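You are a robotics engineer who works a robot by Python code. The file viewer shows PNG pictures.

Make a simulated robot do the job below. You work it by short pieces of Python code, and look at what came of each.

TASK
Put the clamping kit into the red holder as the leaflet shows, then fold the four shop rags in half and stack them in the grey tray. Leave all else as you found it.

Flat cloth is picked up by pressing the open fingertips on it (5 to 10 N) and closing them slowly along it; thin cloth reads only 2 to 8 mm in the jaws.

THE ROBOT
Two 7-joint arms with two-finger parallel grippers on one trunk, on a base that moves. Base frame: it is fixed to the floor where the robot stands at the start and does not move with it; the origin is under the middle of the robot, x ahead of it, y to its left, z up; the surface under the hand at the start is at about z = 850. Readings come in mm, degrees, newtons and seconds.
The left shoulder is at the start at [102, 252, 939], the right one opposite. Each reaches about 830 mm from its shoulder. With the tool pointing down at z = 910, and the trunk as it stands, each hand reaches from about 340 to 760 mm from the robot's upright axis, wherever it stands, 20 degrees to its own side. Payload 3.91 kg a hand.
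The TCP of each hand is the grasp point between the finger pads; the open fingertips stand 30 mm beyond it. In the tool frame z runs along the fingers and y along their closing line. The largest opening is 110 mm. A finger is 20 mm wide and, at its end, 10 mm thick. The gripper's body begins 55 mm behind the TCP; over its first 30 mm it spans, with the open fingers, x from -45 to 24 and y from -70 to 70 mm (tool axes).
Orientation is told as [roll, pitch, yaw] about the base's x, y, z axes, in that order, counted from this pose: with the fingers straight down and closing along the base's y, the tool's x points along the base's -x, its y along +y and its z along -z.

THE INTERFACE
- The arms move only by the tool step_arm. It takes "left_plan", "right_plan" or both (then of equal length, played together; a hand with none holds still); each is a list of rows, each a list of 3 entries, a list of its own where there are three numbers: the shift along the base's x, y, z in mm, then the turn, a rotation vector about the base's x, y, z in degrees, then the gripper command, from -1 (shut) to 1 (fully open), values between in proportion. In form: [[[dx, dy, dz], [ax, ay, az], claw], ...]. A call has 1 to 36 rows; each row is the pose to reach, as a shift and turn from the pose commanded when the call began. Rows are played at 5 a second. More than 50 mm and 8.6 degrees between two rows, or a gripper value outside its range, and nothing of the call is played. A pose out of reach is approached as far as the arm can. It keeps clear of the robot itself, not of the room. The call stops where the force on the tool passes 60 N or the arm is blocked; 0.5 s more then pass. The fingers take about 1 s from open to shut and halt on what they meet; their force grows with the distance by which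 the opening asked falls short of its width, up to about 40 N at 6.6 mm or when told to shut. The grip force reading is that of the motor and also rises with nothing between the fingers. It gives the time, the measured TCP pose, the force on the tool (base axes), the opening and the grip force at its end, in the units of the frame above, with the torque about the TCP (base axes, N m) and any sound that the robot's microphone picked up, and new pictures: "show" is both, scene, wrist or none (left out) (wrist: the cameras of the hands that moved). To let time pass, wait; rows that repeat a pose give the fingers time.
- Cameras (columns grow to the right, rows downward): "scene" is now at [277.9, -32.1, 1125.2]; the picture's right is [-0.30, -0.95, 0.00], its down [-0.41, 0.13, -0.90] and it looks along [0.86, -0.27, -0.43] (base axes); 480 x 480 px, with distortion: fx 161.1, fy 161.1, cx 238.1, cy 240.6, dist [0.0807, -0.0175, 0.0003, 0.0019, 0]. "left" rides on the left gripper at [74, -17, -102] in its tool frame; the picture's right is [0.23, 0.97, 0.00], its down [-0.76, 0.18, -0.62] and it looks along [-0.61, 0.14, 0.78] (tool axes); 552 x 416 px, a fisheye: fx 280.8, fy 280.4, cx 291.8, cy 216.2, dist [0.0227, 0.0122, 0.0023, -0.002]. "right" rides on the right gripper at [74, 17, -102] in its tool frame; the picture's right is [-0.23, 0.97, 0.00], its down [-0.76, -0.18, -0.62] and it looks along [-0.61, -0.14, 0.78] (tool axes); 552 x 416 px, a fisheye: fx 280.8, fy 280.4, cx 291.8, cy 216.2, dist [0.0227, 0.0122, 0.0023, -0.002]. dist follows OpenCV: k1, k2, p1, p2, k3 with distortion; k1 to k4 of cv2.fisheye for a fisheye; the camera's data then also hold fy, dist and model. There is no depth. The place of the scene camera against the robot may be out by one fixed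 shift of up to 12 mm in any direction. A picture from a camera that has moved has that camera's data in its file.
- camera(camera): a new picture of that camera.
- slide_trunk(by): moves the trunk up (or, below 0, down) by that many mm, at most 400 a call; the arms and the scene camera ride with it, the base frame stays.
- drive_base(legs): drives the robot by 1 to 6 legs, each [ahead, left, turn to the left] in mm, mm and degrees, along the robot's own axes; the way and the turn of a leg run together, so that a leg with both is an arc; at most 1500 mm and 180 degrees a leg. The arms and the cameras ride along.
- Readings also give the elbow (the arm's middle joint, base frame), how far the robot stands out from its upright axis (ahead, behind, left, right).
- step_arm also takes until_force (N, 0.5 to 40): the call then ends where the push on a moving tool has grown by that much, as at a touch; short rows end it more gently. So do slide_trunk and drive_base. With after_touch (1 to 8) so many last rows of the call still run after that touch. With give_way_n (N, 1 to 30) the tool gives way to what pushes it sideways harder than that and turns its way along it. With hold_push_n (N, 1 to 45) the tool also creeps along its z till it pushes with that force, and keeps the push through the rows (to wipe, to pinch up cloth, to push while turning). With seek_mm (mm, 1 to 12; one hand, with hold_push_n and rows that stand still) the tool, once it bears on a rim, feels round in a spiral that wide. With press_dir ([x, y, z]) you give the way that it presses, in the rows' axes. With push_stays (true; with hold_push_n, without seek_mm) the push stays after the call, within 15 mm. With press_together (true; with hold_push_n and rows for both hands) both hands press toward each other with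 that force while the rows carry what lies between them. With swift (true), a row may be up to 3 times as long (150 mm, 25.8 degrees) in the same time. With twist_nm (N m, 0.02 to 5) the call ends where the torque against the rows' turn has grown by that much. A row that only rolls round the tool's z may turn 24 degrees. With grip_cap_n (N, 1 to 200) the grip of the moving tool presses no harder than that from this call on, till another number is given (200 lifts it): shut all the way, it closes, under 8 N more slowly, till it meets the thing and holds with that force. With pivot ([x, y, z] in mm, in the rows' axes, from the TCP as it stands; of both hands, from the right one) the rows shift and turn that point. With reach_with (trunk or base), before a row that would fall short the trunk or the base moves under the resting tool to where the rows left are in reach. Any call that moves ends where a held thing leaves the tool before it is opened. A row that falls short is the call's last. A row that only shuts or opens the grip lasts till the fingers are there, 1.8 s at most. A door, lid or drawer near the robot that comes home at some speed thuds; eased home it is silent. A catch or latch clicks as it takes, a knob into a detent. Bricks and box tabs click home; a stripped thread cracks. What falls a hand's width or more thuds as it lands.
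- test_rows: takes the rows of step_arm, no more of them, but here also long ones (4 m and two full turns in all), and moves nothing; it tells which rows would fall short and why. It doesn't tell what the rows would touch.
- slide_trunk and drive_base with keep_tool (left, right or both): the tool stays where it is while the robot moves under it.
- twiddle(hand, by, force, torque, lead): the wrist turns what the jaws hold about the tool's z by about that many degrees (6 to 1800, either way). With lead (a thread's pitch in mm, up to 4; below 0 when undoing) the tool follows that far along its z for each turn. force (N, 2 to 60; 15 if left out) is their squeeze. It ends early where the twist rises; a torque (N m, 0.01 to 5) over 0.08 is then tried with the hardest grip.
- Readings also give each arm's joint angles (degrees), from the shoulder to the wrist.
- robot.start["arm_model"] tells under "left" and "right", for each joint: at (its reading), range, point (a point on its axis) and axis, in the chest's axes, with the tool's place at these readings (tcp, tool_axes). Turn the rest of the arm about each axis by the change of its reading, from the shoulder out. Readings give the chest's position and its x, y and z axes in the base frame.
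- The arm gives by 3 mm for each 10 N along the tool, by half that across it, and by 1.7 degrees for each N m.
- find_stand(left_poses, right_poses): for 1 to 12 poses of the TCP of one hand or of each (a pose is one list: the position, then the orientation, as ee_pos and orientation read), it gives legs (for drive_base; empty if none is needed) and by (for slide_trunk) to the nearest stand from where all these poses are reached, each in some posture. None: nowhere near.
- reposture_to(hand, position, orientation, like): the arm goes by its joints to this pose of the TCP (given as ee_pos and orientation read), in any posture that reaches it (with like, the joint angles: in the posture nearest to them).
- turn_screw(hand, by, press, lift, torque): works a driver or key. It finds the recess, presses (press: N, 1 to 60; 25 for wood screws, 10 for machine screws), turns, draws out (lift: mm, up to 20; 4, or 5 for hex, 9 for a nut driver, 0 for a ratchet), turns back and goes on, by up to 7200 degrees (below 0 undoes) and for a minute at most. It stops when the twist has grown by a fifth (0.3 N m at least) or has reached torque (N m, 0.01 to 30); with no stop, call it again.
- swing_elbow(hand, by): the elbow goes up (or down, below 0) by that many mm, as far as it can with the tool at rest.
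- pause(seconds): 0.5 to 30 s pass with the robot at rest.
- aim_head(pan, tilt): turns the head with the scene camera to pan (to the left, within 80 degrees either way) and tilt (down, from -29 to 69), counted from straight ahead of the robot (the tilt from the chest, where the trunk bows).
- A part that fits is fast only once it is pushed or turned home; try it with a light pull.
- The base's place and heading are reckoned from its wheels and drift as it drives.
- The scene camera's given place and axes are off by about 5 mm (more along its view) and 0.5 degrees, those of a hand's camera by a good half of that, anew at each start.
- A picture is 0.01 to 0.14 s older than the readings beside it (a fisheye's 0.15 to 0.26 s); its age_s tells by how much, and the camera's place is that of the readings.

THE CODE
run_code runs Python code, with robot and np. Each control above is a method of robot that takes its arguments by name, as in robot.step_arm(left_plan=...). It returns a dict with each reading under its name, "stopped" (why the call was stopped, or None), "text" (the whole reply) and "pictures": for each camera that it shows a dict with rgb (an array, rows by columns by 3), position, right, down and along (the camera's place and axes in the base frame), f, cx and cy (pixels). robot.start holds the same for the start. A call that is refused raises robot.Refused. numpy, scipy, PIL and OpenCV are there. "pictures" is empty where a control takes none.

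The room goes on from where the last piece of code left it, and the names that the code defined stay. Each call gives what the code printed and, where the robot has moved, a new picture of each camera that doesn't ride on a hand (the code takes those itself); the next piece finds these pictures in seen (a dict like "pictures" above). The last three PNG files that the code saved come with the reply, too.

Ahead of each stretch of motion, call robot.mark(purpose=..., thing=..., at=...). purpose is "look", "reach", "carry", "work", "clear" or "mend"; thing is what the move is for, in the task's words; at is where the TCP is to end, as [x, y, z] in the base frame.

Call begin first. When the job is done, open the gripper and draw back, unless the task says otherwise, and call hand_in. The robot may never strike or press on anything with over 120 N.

Request:
begin()

```text
The code runs in /workdir/runs/start0.
t: 0.0
left_ee_pos: [426.7, -41.4, 1059.2]
left_orientation: [-0.3, 0.4, -0.1]
left_ft_force: [0.0, 0.0, 0.0]
left_moment: [0.0, 0.0, 0.0]
left_grip_width: 110.0
left_finger_force: 0.0
left_joint angles: [163.9, 3.1, -77.8, 77.5, -56.8, 108.6, -96.2]
left_elbow: [372.1, 241.1, 1135.0]
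right_ee_pos: [432.8, -449.1, 1100.3]
right_orientation: [0.1, 0.4, 0.0]
right_ft_force: [0.0, 0.0, 0.0]
right_moment: [0.0, 0.0, 0.0]
right_grip_width: 110.0
right_finger_force: 0.2
right_joint angles: [36.6, 138.7, 16.4, 82.1, 138.4, -104.6, 7.1]
right_elbow: [140.9, -465.0, 1193.0]
trunk travel left (down, up): [-199.0, 316.0]
robot x, y, heading: [5.4, 0.5, -0.1]
stands out: [480.0, 320.0, 310.0, 540.0]
chest position: [86.1, 0.1, 951.8]
chest axes: [[0.7766, 0.0, -0.63], [0.0, 1.0, 0.0], [0.63, 0.0, 0.7766]]
head pan, tilt: [-17.6, 25.3]
at 0 s; pictures: scene
```

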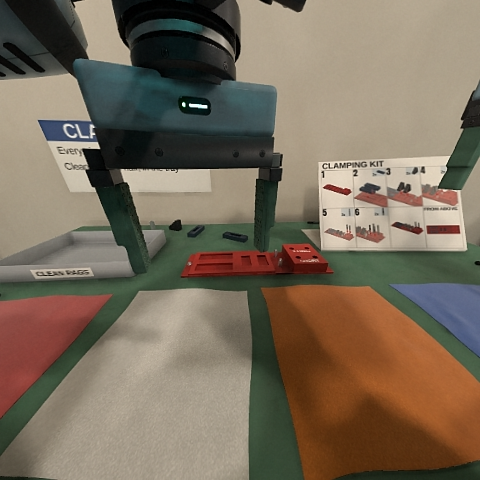

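```python
from PIL import Image
import cv2, json
print(robot.start.keys())
print({k:v for k,v in robot.start['pictures']['scene'].items() if k!='rgb'})
print(json.dumps(robot.start['arm_model'])[:3000])
def save(p,name,s=2):
    im=Image.fromarray(p['rgb']); im=im.resize((im.width*s,im.height*s),Image.LANCZOS); im.save(name)
for c in ['scene','left','right']:
    r=robot.camera(camera=c)
    p=r['pictures'][c]
    print(c,{k:v for k,v in p.items() if k!='rgb'})
    save(p,c+'.png')
```

```text
dict_keys(['stopped', 'text', 't', 'left_ee_pos', 'left_orientation', 'left_ft_force', 'left_moment', 'left_grip_width', 'left_finger_force', 'left_joint angles', 'left_elbow', 'right_ee_pos', 'right_orientation', 'right_ft_force', 'right_moment', 'right_grip_width', 'right_finger_force', 'right_joint angles', 'right_elbow', 'trunk travel left (down, up)', 'robot x, y, heading', 'stands out', 'chest position', 'chest axes', 'head pan, tilt', 'pictures', 'arm_model'])
{'position': array([ 277.9,  -32.1, 1125.2]), 'right': array([-0.3025, -0.9532,  0.    ]), 'down': array([-0.4069,  0.1291, -0.9043]), 'along': array([ 0.8619, -0.2735, -0.4269]), 'f': 161.1, 'cx': 238.1, 'cy': 240.6, 'fy': 161.1, 'dist': array([ 0.0807, -0.0175,  0.0003,  0.0019,  0.    ]), 'model': 'radial', 'age_s': 0.036}
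{"left": {"at": [163.85, 3.12, -77.8, 77.53, -56.8, 108.58, -96.18], "range": [[-66.0, 170.0], [-23.0, 147.0], [-147.0, 147.0], [2.0, 144.0], [-164.0, 164.0], [-115.0, 115.0], [-172.0, 172.0]], "point": [[20.0, 182.0, 0.0], [20.0, 252.0, 0.0], [47.7, 257.4, 95.8], [106.8, 240.8, 322.5], [104.0, 156.2, 380.8], [78.1, -40.4, 446.4], [112.5, -40.7, 403.5]], "axis": [[0.0, -1.0, 0.0], [-0.9605, 0.0, 0.2781], [-0.2777, -0.0544, -0.9591], [0.9421, -0.211, -0.2608], [0.1238, 0.9412, -0.3143], [0.7767, 0.1052, 0.621], [-0.6248, 0.0044, 0.7808]], "slides": [false, false, false, false, false, false, false], "tcp": [196.8, -41.2, 298.1], "tool_axes": [[-0.7808, 0.0024, -0.6248], [0.0046, 1.0, -0.002], [0.6248, -0.0044, -0.7808]]}, "right": {"at": [36.57, 138.67, 16.37, 82.13, 138.39, -104.57, 7.1], "range": [[-66.0, 170.0], [-23.0, 147.0], [-147.0, 147.0], [2.0, 144.0], [-164.0, 164.0], [-115.0, 115.0], [-172.0, 172.0]], "point": [[20.0, -182.0, 0.0], [20.0, -252.0, 0.0], [-24.7, -317.9, 60.2], [-109.1, -465.4, 222.3], [-66.9, -474.2, 315.6], [56.8, -449.3, 482.1], [91.2, -449.2, 439.2]], "axis": [[0.0, -1.0, 0.0], [-0.8031, 0.0, -0.5958], [-0.4474, -0.6604, 0.6031], [-0.6038, 0.7205, 0.341], [0.5923, 0.1192, 0.7969], [0.0973, -0.9923, 0.0762], [0.6252, 0.0014, -0.7805]], "slides": [false, false, false, false, false, false, false], "tcp": [175.6, -449.1, 333.8], "tool_axes": [[-0.7805, 0.0, -0.6252], [-0.0008, 1.0, 0.0011], [0.6252, 0.0014, -0.7805]]}}
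scene {'position': array([ 277.9,  -32.1, 1125.2]), 'right': array([-0.3025, -0.9532,  0.    ]), 'down': array([-0.4069,  0.1291, -0.9043]), 'along': array([ 0.8619, -0.2735, -0.4269]), 'f': 161.1, 'cx': 238.1, 'cy': 240.6, 'fy': 161.1, 'dist': array([ 0.0807, -0.0175,  0.0003,  0.0019,  0.    ]), 'model': 'radial', 'age_s': 0.036}
left {'position': array([ 353.3,  -57.8, 1162.6]), 'right': array([-0.2249,  0.9744, -0.0014]), 'down': array([0.7667, 0.1778, 0.6169]), 'along': array([ 0.6014,  0.1377, -0.7871]), 'f': 280.8, 'cx': 291.8, 'cy': 216.2, 'fy': 280.4, 'dist': array([ 0.0227,  0.0122,  0.0023, -0.002 ]), 'model': 'fisheye', 'age_s': 0.245}
right {'position': array([ 359.6, -432.4, 1202.7]), 'right': array([0.2272, 0.9738, 0.001 ]), 'down': array([ 0.7659, -0.1793,  0.6174]), 'along': array([ 0.6015, -0.1395, -0.7867]), 'f': 280.8, 'cx': 291.8, 'cy': 216.2, 'fy': 280.4, 'dist': array([ 0.0227,  0.0122,  0.0023, -0.002 ]), 'model': 'fisheye', 'age_s': 0.22}
at 0 s; pictures: scene.png, left.png, right.png
```

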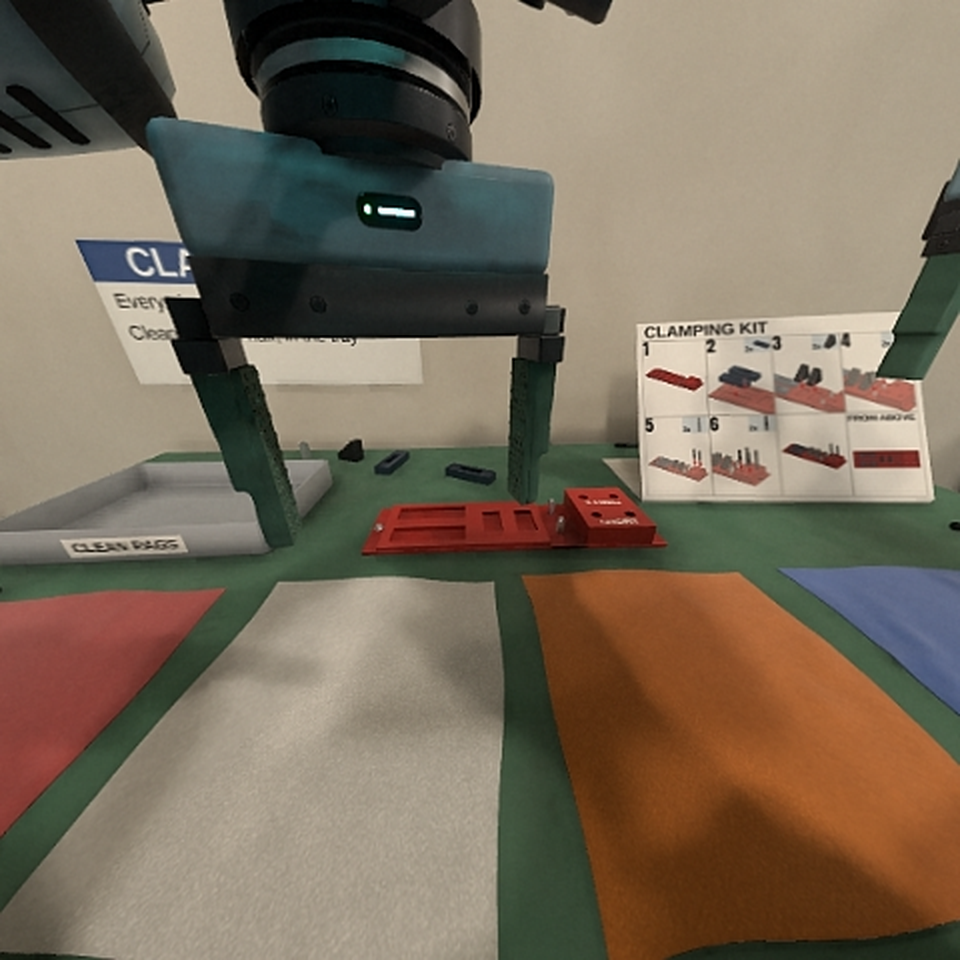

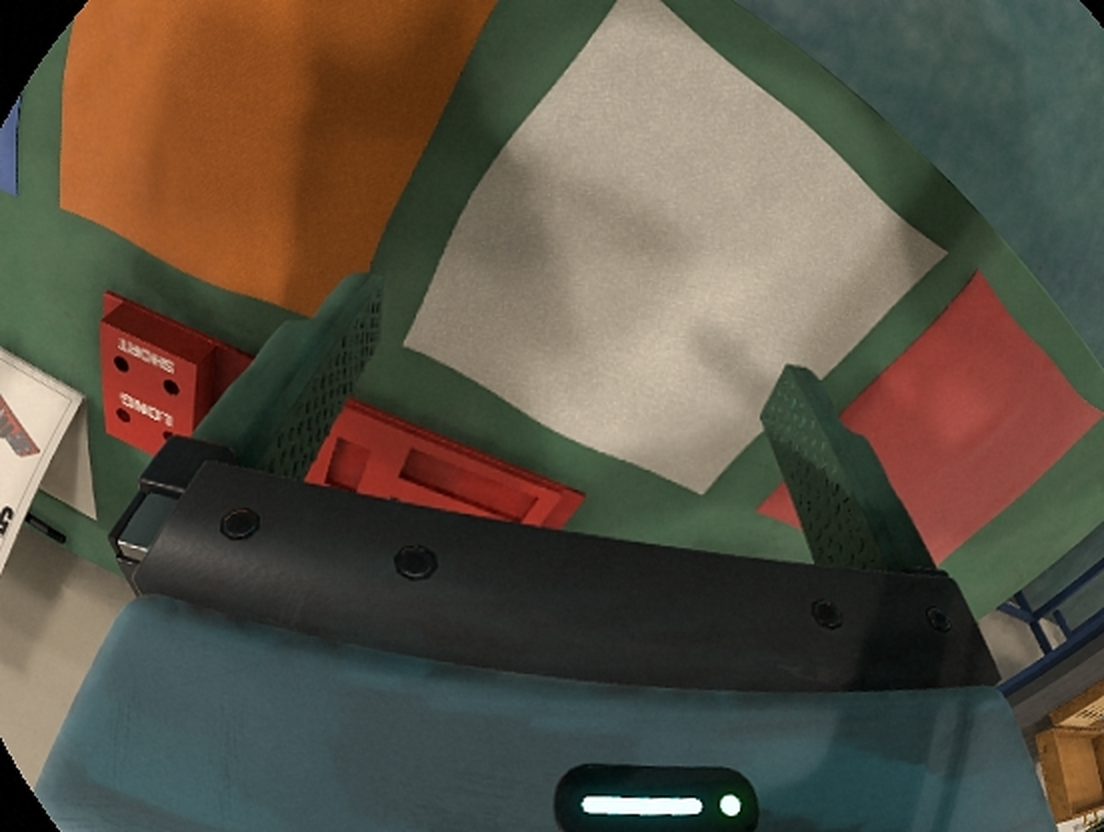

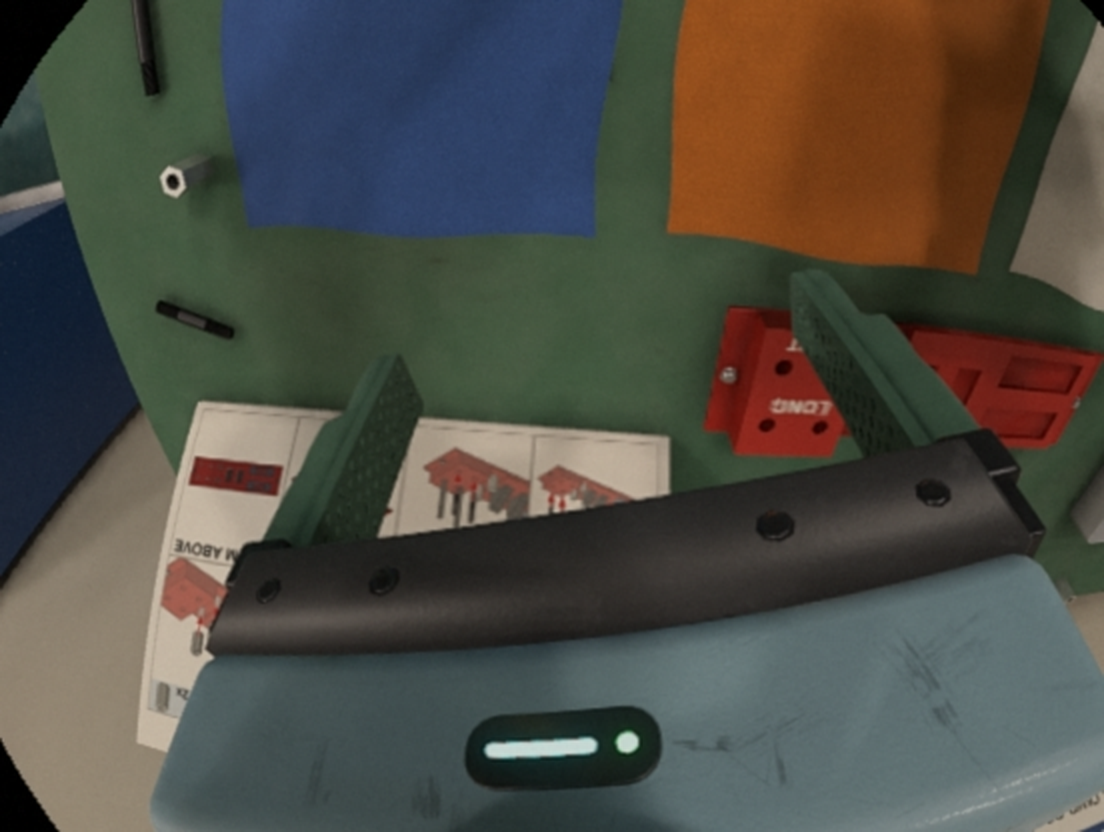

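```python
from scipy.spatial.transform import Rotation as Rot
from PIL import ImageDraw
def proj(p,P):
    P=np.atleast_2d(np.asarray(P,float)); d=P-p['position']
    x=d@p['right']; y=d@p['down']; z=d@p['along']
    k=p['dist']
    if p['model']=='fisheye':
        r=np.hypot(x,y); th=np.arctan2(r,z)
        td=th*(1+k[0]*th**2+k[1]*th**4+k[2]*th**6+k[3]*th**8)
        s=td/np.maximum(r,1e-9); u=p['f']*x*s+p['cx']; v=p['fy']*y*s+p['cy']
        bad=th>1.4
    else:
        zz=np.maximum(z,1e-6); a=x/zz;b=y/zz;r2=a*a+b*b
        rad=1+k[0]*r2+k[1]*r2**2+k[4]*r2**3
        u=p['f']*(a*rad+2*k[2]*a*b+k[3]*(r2+2*a*a))+p['cx']; v=p['fy']*(b*rad+k[2]*(r2+2*b*b)+2*k[3]*a*b)+p['cy']
        bad=(z<=0)|(r2>4.6)
    u=np.where(bad,-1e4,u); v=np.where(bad,-1e4,v)
    return np.stack([u,v],1)
def ray(p,u,v):
    a=(u-p['cx'])/p['f']; b=(v-p['cy'])/p['fy']; k=p['dist']
    if p['model']=='fisheye':
        td=np.hypot(a,b); th=td
        for _ in range(30): th=td/(1+k[0]*th**2+k[1]*th**4+k[2]*th**6+k[3]*th**8)
        d=np.array([a/max(td,1e-9)*np.sin(th),b/max(td,1e-9)*np.sin(th),np.cos(th)])
    else:
        x,y=a,b
        for _ in range(60):
            r2=x*x+y*y; rad=1+k[0]*r2+k[1]*r2**2+k[4]*r2**3
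            x,y=(a-(2*k[2]*x*y+k[3]*(r2+2*x*x)))/rad,(b-(k[2]*(r2+2*y*y)+2*k[3]*x*y))/rad
        d=np.array([x,y,1.])
    w=d[0]*p['right']+d[1]*p['down']+d[2]*p['along']; return w/np.linalg.norm(w)
def hit(p,u,v,z=850):
    d=ray(p,u,v); return p['position']+d*(z-p['position'][2])/d[2]
def tri(obs):
    A=np.zeros((3,3));b=np.zeros(3)
    for p,u,v in obs:
        d=ray(p,u,v);M=np.eye(3)-np.outer(d,d);A+=M;b+=M@p['position']
    X=np.linalg.solve(A,b)
    return X,[np.round(proj(p,X)[0]-[u,v],1) for p,u,v in obs]
def top(p,xr,yr,z=850,s=1.0,name=None,grid=50,marks=()):
    # up = +x, left = +y
    xs=np.arange(xr[1],xr[0],-1/s); ys=np.arange(yr[1],yr[0],-1/s)
    X,Y=np.meshgrid(xs,ys,indexing='ij'); P=np.stack([X.ravel(),Y.ravel(),np.full(X.size,z)],1)
    uv=proj(p,P).astype(np.float32)
    im=cv2.remap(p['rgb'],uv[:,0].reshape(X.shape),uv[:,1].reshape(X.shape),cv2.INTER_CUBIC)
    I=Image.fromarray(im); 
    if grid:
        d=ImageDraw.Draw(I,'RGBA')
        for x in range(int(np.ceil(xr[0]/grid))*grid,int(xr[1])+1,grid):
            r=(xr[1]-x)*s; d.line([(0,r),(I.width,r)],fill=(255,255,0,60)); d.text((2,r+1),str(x),fill=(255,255,0,255))
        for y in range(int(np.ceil(yr[0]/grid))*grid,int(yr[1])+1,grid):
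            c=(yr[1]-y)*s; d.line([(c,0),(c,I.height)],fill=(255,255,0,60)); d.text((c+1,2),str(y),fill=(255,255,0,255))
        for m in marks:
            c=(yr[1]-m[1])*s; r=(xr[1]-m[0])*s
            d.line([(c-5,r),(c+5,r)],fill=(0,255,255,255)); d.line([(c,r-5),(c,r+5)],fill=(0,255,255,255))
    if name: I.save(name)
    return I
def crop(p,box,s,name=None,rot=0,gamma=1.0):
    a=p['rgb']
    if gamma!=1: a=(255*(a/255.)**gamma).astype(np.uint8)
    I=Image.fromarray(a).crop(box); I=I.resize((I.width*s,I.height*s),Image.BICUBIC)
    if rot: I=I.rotate(rot,expand=True)
    if name: I.save(name)
    return I
def cam(c,n=1):
    ps=[robot.camera(camera=c)['pictures'][c] for _ in range(n)]
    p=dict(ps[-1]); p['rgb']=np.mean([q['rgb'].astype(float) for q in ps],0).round().astype(np.uint8); return p
S0=cam('scene',6);L0=cam('left',4);R0=cam('right',4)
crop(S0,(310,150,475,258),7,'a.png')
top(R0,(200,900),(-950,200),s=1,name='b.png')
top(S0,(200,950),(-800,600),s=1,name='c.png')
```

```text
at 0 s; pictures: a.png, b.png, c.png
```

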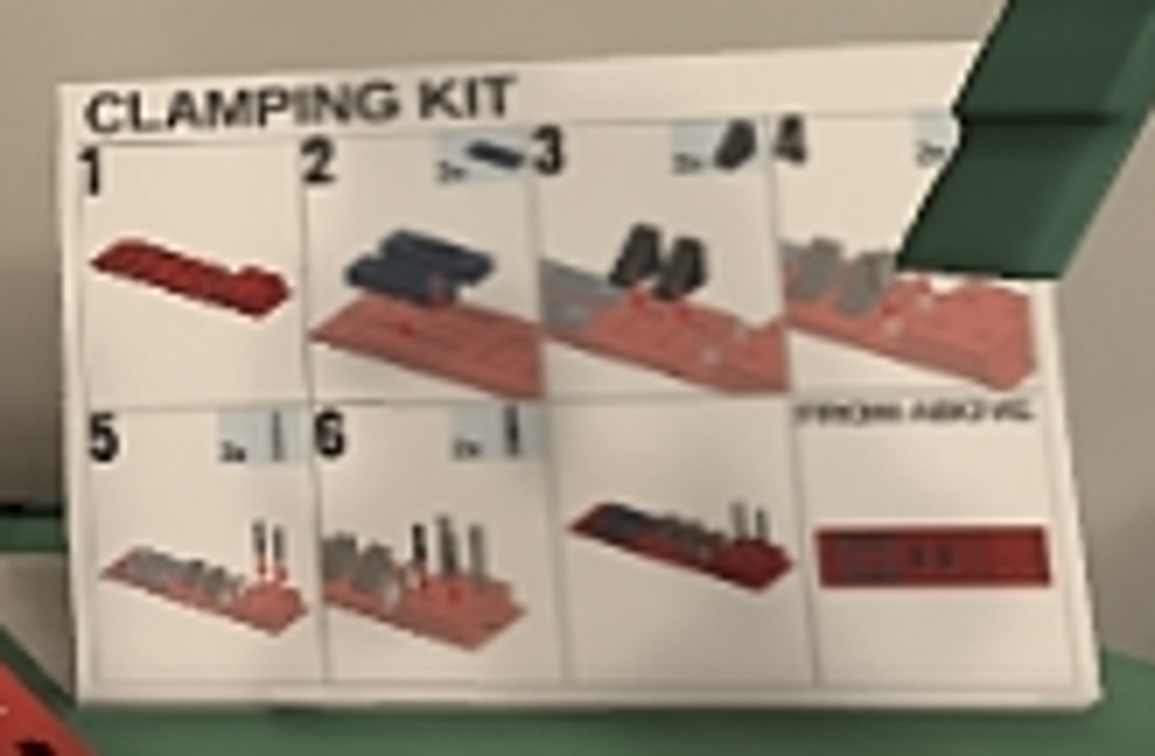

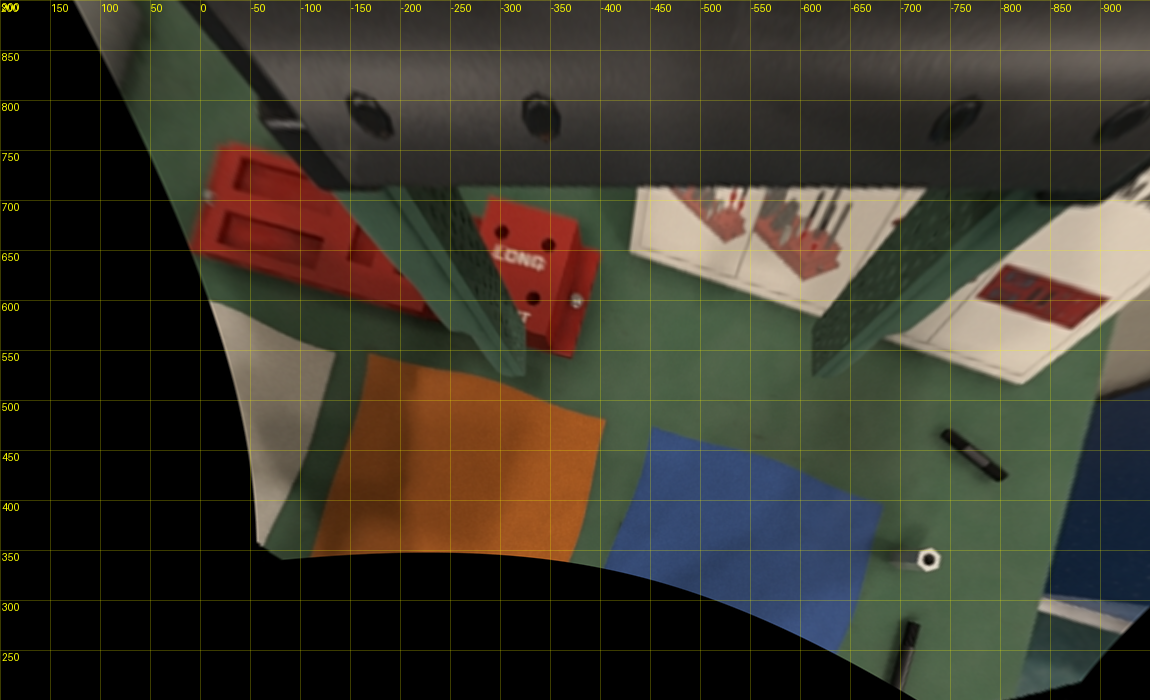

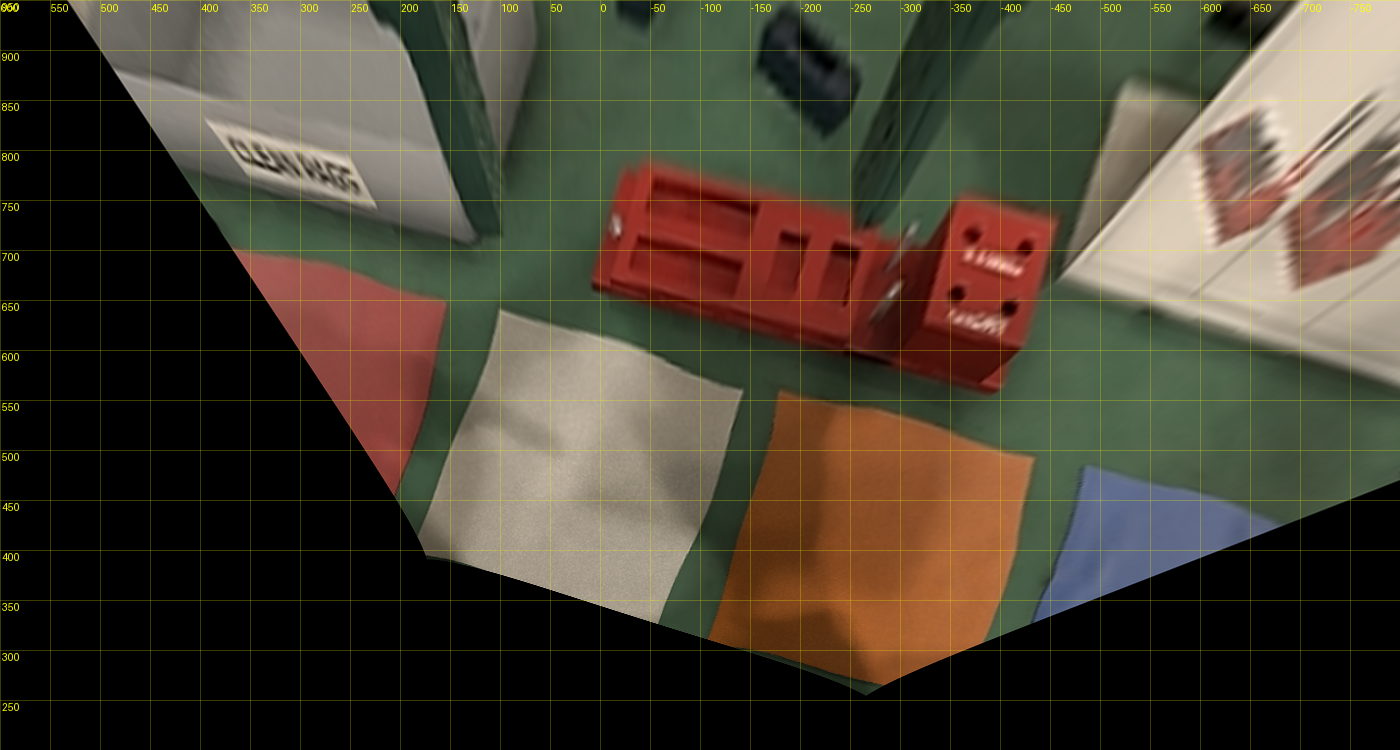

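```python
print(tri([(R0,668/2,232/2),(S0,741/2,572/2),(L0,60/2,208/2)]))
print(tri([(R0,979/2,274/2),(S0,523/2,575/2)]))
print(tri([(R0,1010/2,271/2),(S0,495/2,582/2),(L0,404/2,345/2)]))
print(tri([(S0,278/2,581/2),(L0,703/2,493/2)]))
robot.mark(purpose='look',thing='clamping kit parts on the bench',at=[432.8,-449.1,1100.3])
r=robot.aim_head(pan=-60,tilt=35); S1=cam('scene',5); save(S1,'a.png')
r=robot.aim_head(pan=25,tilt=25); S2=cam('scene',5); save(S2,'b.png')
print(r['text'])
```

```text
(array([ 474.71969397, -404.68744662,  865.37976444]), [array([ 0.5, -0.8]), array([-1.5,  1.8]), array([-3.7,  1.8])])
(array([ 542.21220964, -173.92746604,  863.72431006]), [array([0.5, 1. ]), array([0.4, 0.6])])
(array([ 545.93686155, -136.99328866,  856.80074631]), [array([0.9, 0.4]), array([-1.2,  1.8]), array([-3.7,  0.9])])
(array([606.76374184,  88.14646674, 875.95829004]), [array([-0.3, -0.1]), array([-0.4, -0.2])])
t: 2.6
left_ee_pos: [426.7, -41.4, 1059.2]
left_orientation: [-0.3, 0.4, -0.1]
left_ft_force: [0.1, 0.0, -0.1]
left_moment: [-0.01, 0.01, 0.0]
left_grip_width: 110.0
left_finger_force: 0.0
left_joint angles: [163.9, 3.1, -77.8, 77.5, -56.8, 108.6, -96.2]
left_elbow: [372.1, 241.1, 1135.0]
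right_ee_pos: [432.8, -449.1, 1100.3]
right_orientation: [0.1, 0.4, 0.0]
right_ft_force: [0.0, 0.2, 0.0]
right_moment: [-0.02, 0.0, 0.0]
right_grip_width: 110.0
right_finger_force: 0.1
right_joint angles: [36.6, 138.7, 16.4, 82.1, 138.4, -104.6, 7.1]
right_elbow: [140.9, -465.0, 1193.0]
trunk travel left (down, up): [-199.0, 316.0]
robot x, y, heading: [5.4, 0.5, -0.1]
stands out: [480.0, 320.0, 310.0, 540.0]
chest position: [86.1, 0.1, 951.8]
chest axes: [[0.7766, 0.0, -0.63], [0.0, 1.0, 0.0], [0.63, 0.0, 0.7766]]
head pan, tilt: [25.0, 25.0]
at 3 s; pictures: scene, a.png, b.png
```

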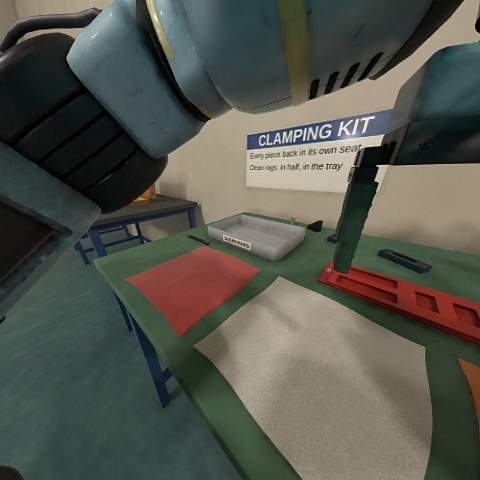

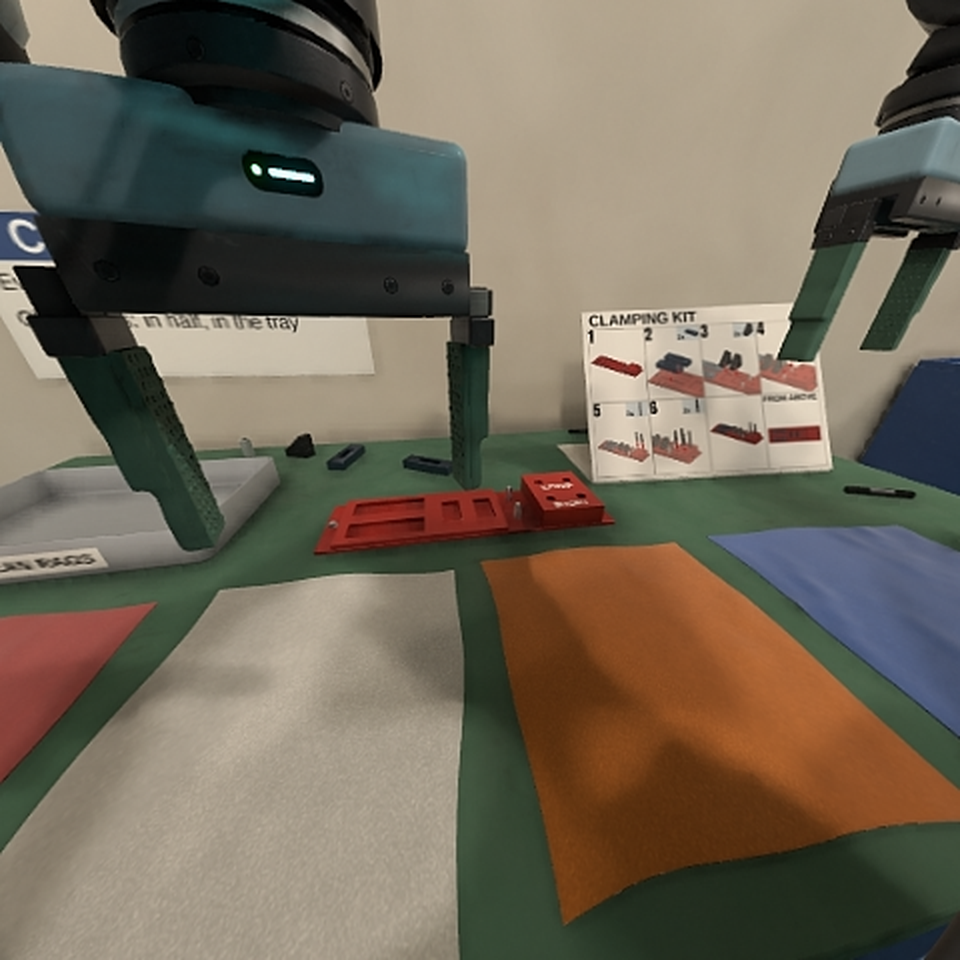

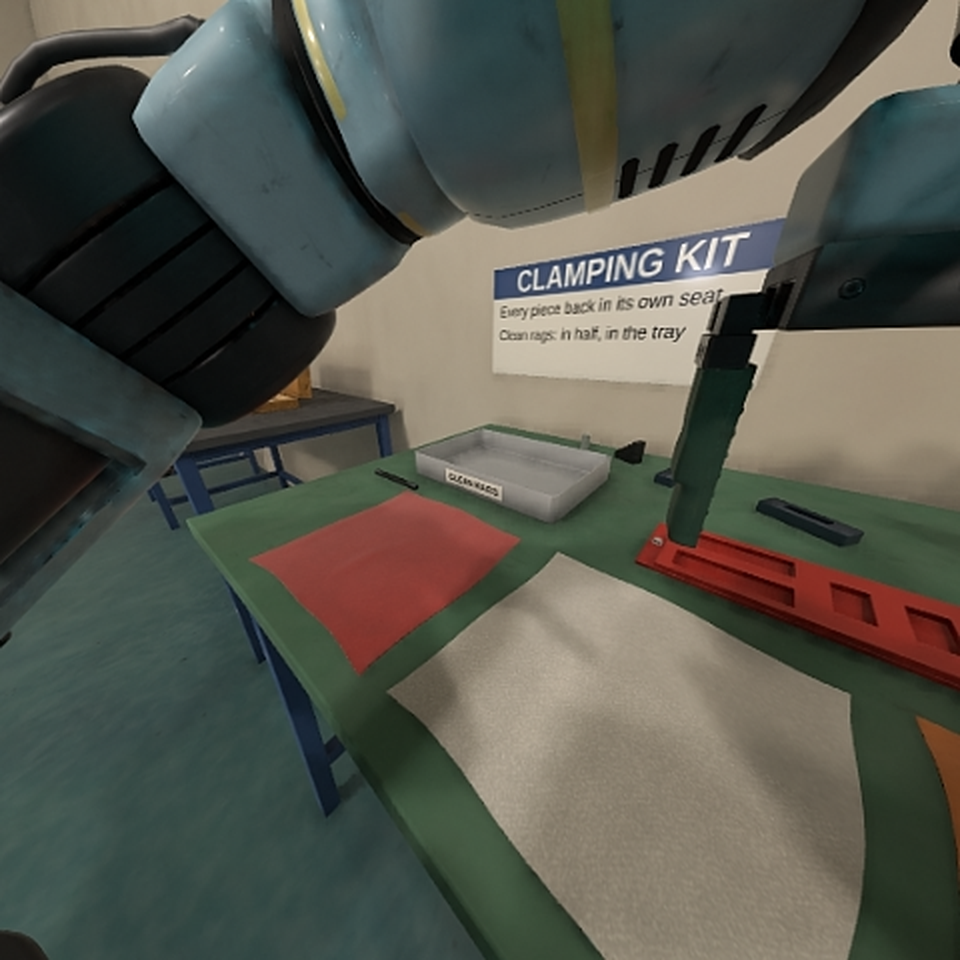

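```python
for p in (S0,S1,S2): print(p['position'],p['along'],p['right'])
top(S1,(100,1250),(-1000,400),z=860,s=0.8,name='a.png')
top(S2,(200,1350),(-400,900),z=860,s=0.8,name='b.png')
crop(S2,(170,190,440,290),5,'c.png',gamma=0.7)
```

```text
[ 277.9  -32.1 1125.2] [ 0.8619 -0.2735 -0.4269] [-0.3025 -0.9532  0.    ]
[ 272.9  -43.4 1122.3] [ 0.8131 -0.367  -0.452 ] [-0.4114 -0.9115  0.    ]
[ 273.    44.9 1125.7] [ 0.8211  0.3835 -0.4229] [ 0.4232 -0.9061  0.    ]
at 3 s; pictures: a.png, b.png, c.png
```

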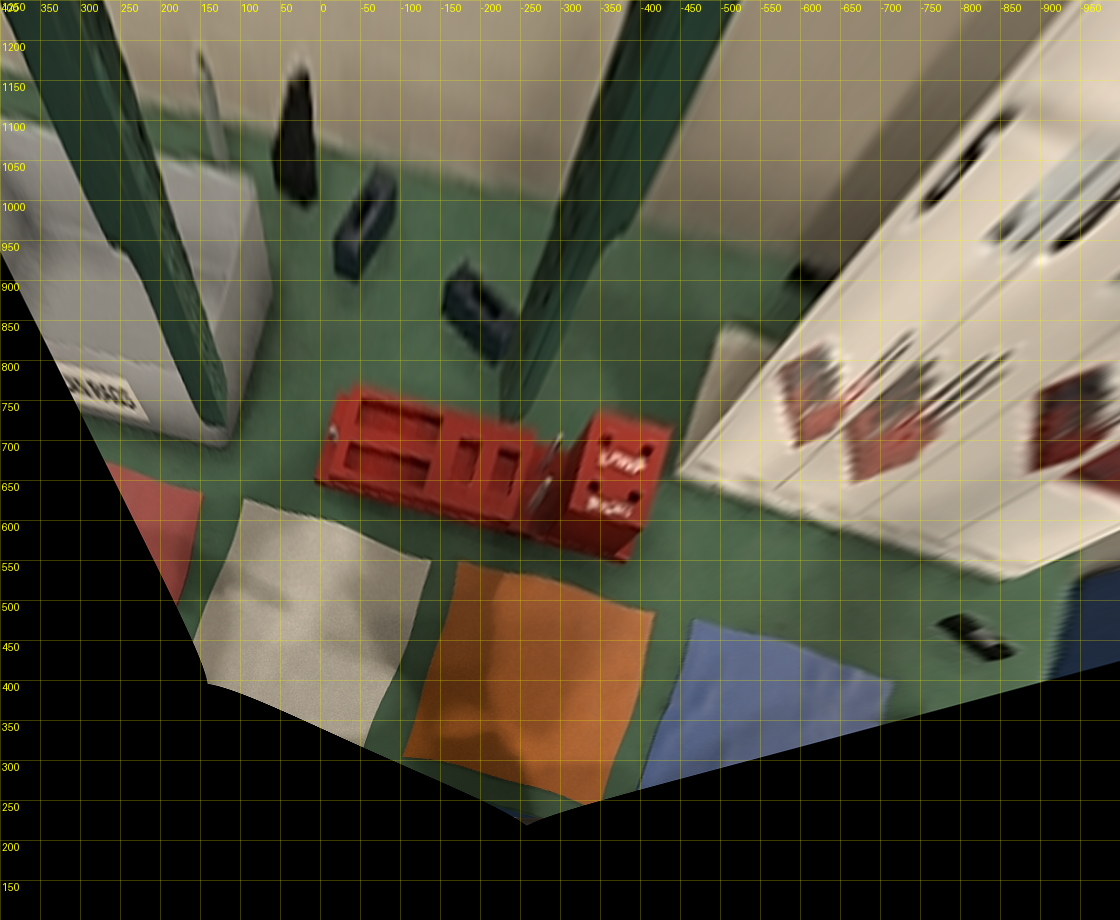

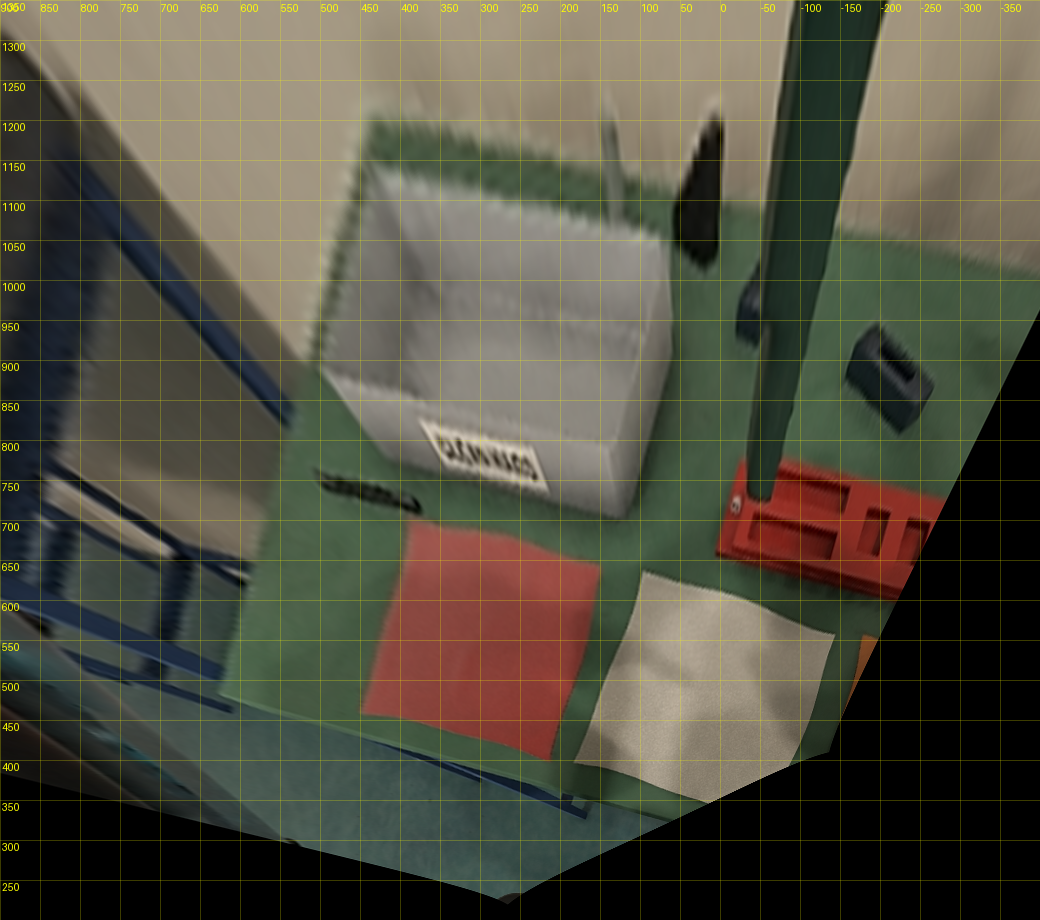

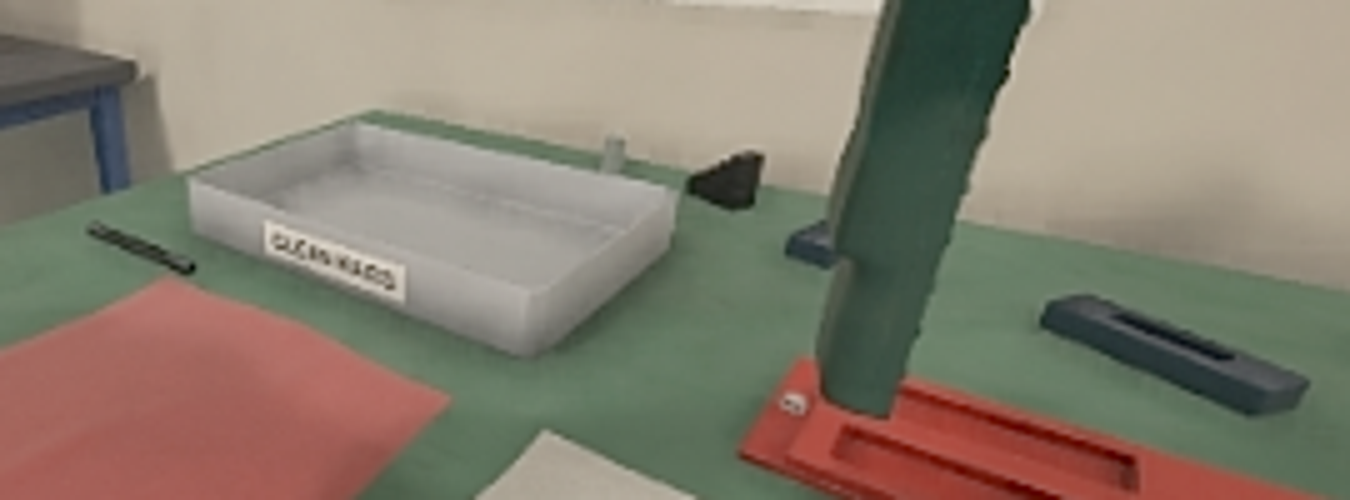

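```python
def fs(l=None,r=None):
    kw={}
    if l: kw['left_poses']=l
    if r: kw['right_poses']=r
    try:
        o=robot.find_stand(**kw); print(o['text'])
    except robot.Refused as e: print('ref',e)
fs(l=[[850,-190,900,0,0,-15]])
fs(l=[[960,-55,900,0,0,-15]])
fs(l=[[1020,30,900,0,0,-15]])
fs(l=[[1020,30,900,0,-30,-15]])
fs(l=[[1020,30,900,0,-45,-15]])
fs(l=[[1030,130,900,0,-45,-15]])
fs(r=[[890,-600,900,0,0,-15]])
fs(r=[[890,-600,900,0,-45,-15]])
print(robot.test_rows(left_plan=[[[430,-150,-150],[0,0,-15],1]])['text'])
print(robot.test_rows(left_plan=[[[600,70,-150],[0,0,-15],1]])['text'])
```

```text
legs: [[150.0, -225.0, 0.0], [0.0, 0.0, -30.0]]
by: 200.0
legs: [[150.0, 75.0, 0.0], [0.0, 0.0, -60.0]]
by: 200.0
legs: [[225.0, 75.0, 0.0], [0.0, 0.0, -60.0]]
by: 300.0
legs: [[225.0, 75.0, 0.0], [0.0, 0.0, -60.0]]
by: 300.0
legs: [[150.0, 150.0, 0.0], [0.0, 0.0, -60.0]]
by: 100.0
legs: [[225.0, 75.0, 0.0], [0.0, 0.0, -30.0]]
by: 200.0
legs: [[375.0, -1050.0, 0.0], [0.0, 0.0, 90.0]]
by: 100.0
legs: [[75.0, -225.0, 0.0], [0.0, 0.0, 30.0]]
by: 200.0
left hand would fall short: row 1 (row 1: the arm would meet the robot's body; short by 355.0 mm and 11.0 degrees; no clear posture reaches the last pose from here; it does with the base 318.0 mm ahead and -318.0 to the left; with reach_with the robot looks for a place from which the rows are in reach)
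left hand would fall short: row 1 (row 1: the arm would meet the robot's body; short by 436.0 mm and 10.0 degrees; no clear posture reaches the last pose from here; it does with the base 450.0 mm ahead and 0.0 to the left; with reach_with the robot looks for a place from which the rows are in reach)
at 3 s; pictures: scene
```

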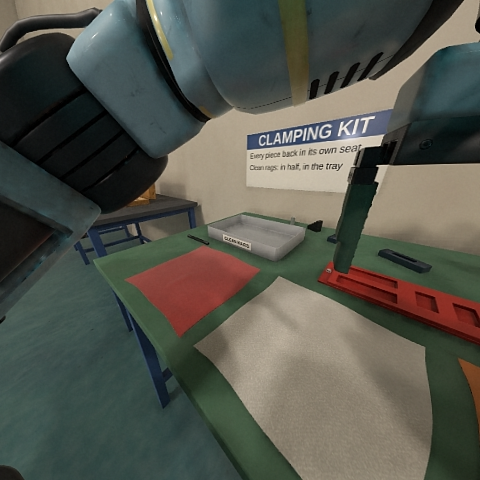

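```python
robot.mark(purpose='look',thing='clamping kit parts on the bench',at=[432.8,-449.1,1340])
r=robot.slide_trunk(by=240); print(r['text'])
S3=cam('scene',5); L3=cam('left',4); R3=cam('right',4)
save(L3,'b.png'); save(R3,'c.png'); save(S3,'a.png')
```

```text
t: 6.1
left_ee_pos: [427.3, -41.7, 1297.8]
left_orientation: [-0.4, 0.4, -0.3]
left_ft_force: [-0.1, 0.4, 0.2]
left_moment: [-0.06, -0.01, 0.01]
left_grip_width: 110.0
left_finger_force: 0.0
left_joint angles: [140.9, -0.7, -72.5, 66.8, -67.5, 114.9, -103.2]
left_elbow: [339.2, 220.2, 1346.9]
right_ee_pos: [433.9, -449.3, 1339.5]
right_orientation: [0.1, 0.3, 0.0]
right_ft_force: [0.0, 0.4, 0.0]
right_moment: [-0.06, 0.0, 0.0]
right_grip_width: 110.0
right_finger_force: 0.1
right_joint angles: [5.6, 136.6, 31.5, 71.4, 131.6, -108.7, 8.5]
right_elbow: [149.1, -470.1, 1414.0]
trunk travel left (down, up): [-439.0, 76.0]
robot x, y, heading: [5.4, 0.4, -0.1]
stands out: [480.0, 280.0, 310.0, 550.0]
chest position: [33.7, -0.3, 1186.8]
chest axes: [[0.9253, 0.0, -0.3792], [0.0, 1.0, 0.0001], [0.3792, 0.0, 0.9253]]
head pan, tilt: [25.0, 25.0]
at 6 s; pictures: scene, b.png, c.png, a.png
```

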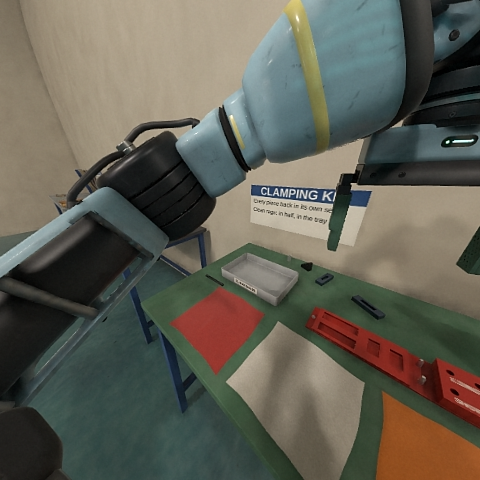

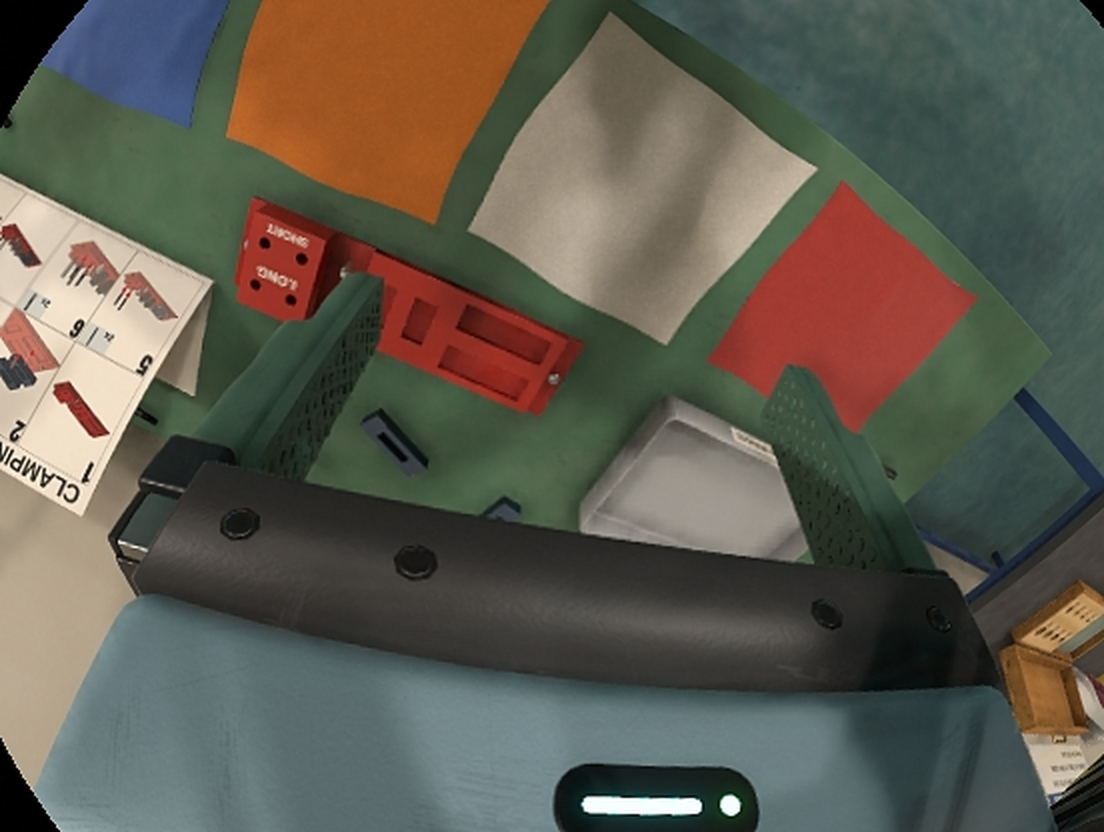

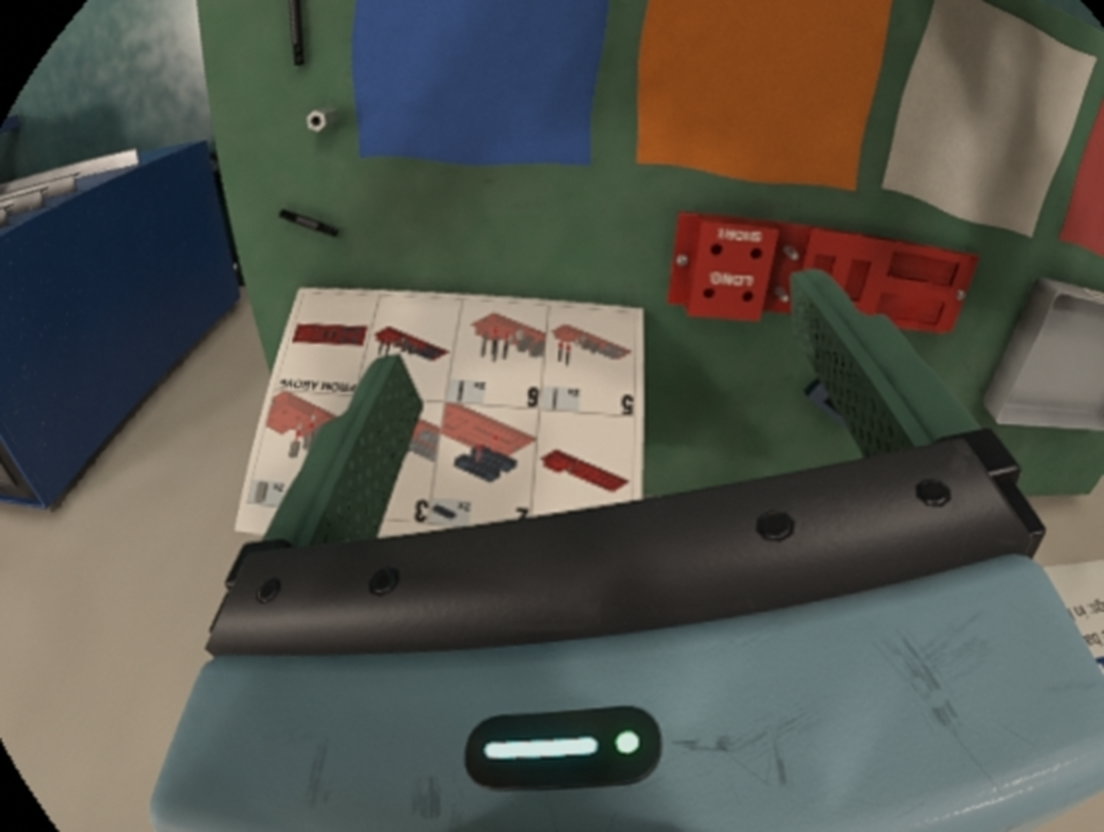

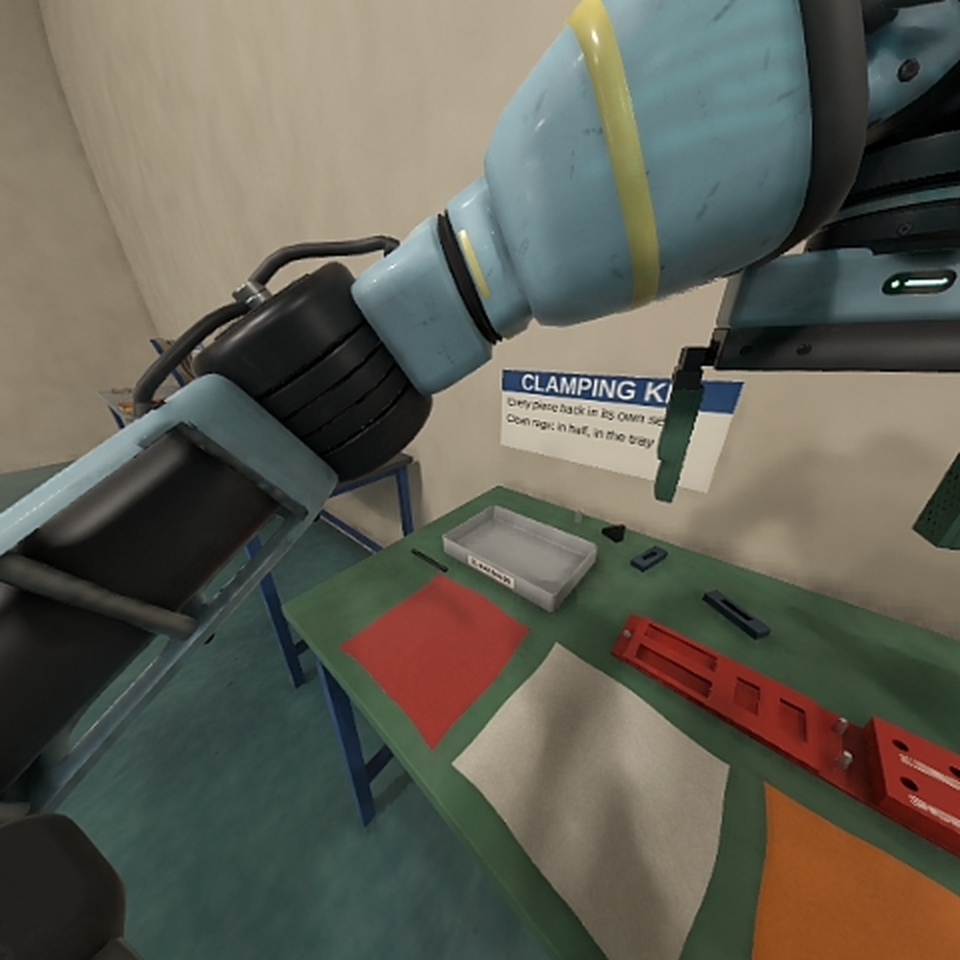

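```python
r=robot.aim_head(pan=-35,tilt=48); print(r['stopped'],r['head pan, tilt']); S4=cam('scene',5); save(S4,'a.png')
top(S4,(0,1200),(-1000,400),z=855,s=0.8,name='b.png')
top(L3,(200,1200),(-700,700),z=855,s=0.8,name='c.png')
```

```text
None [-35.0, 48.1]
at 8 s; pictures: scene, a.png, b.png, c.png
```

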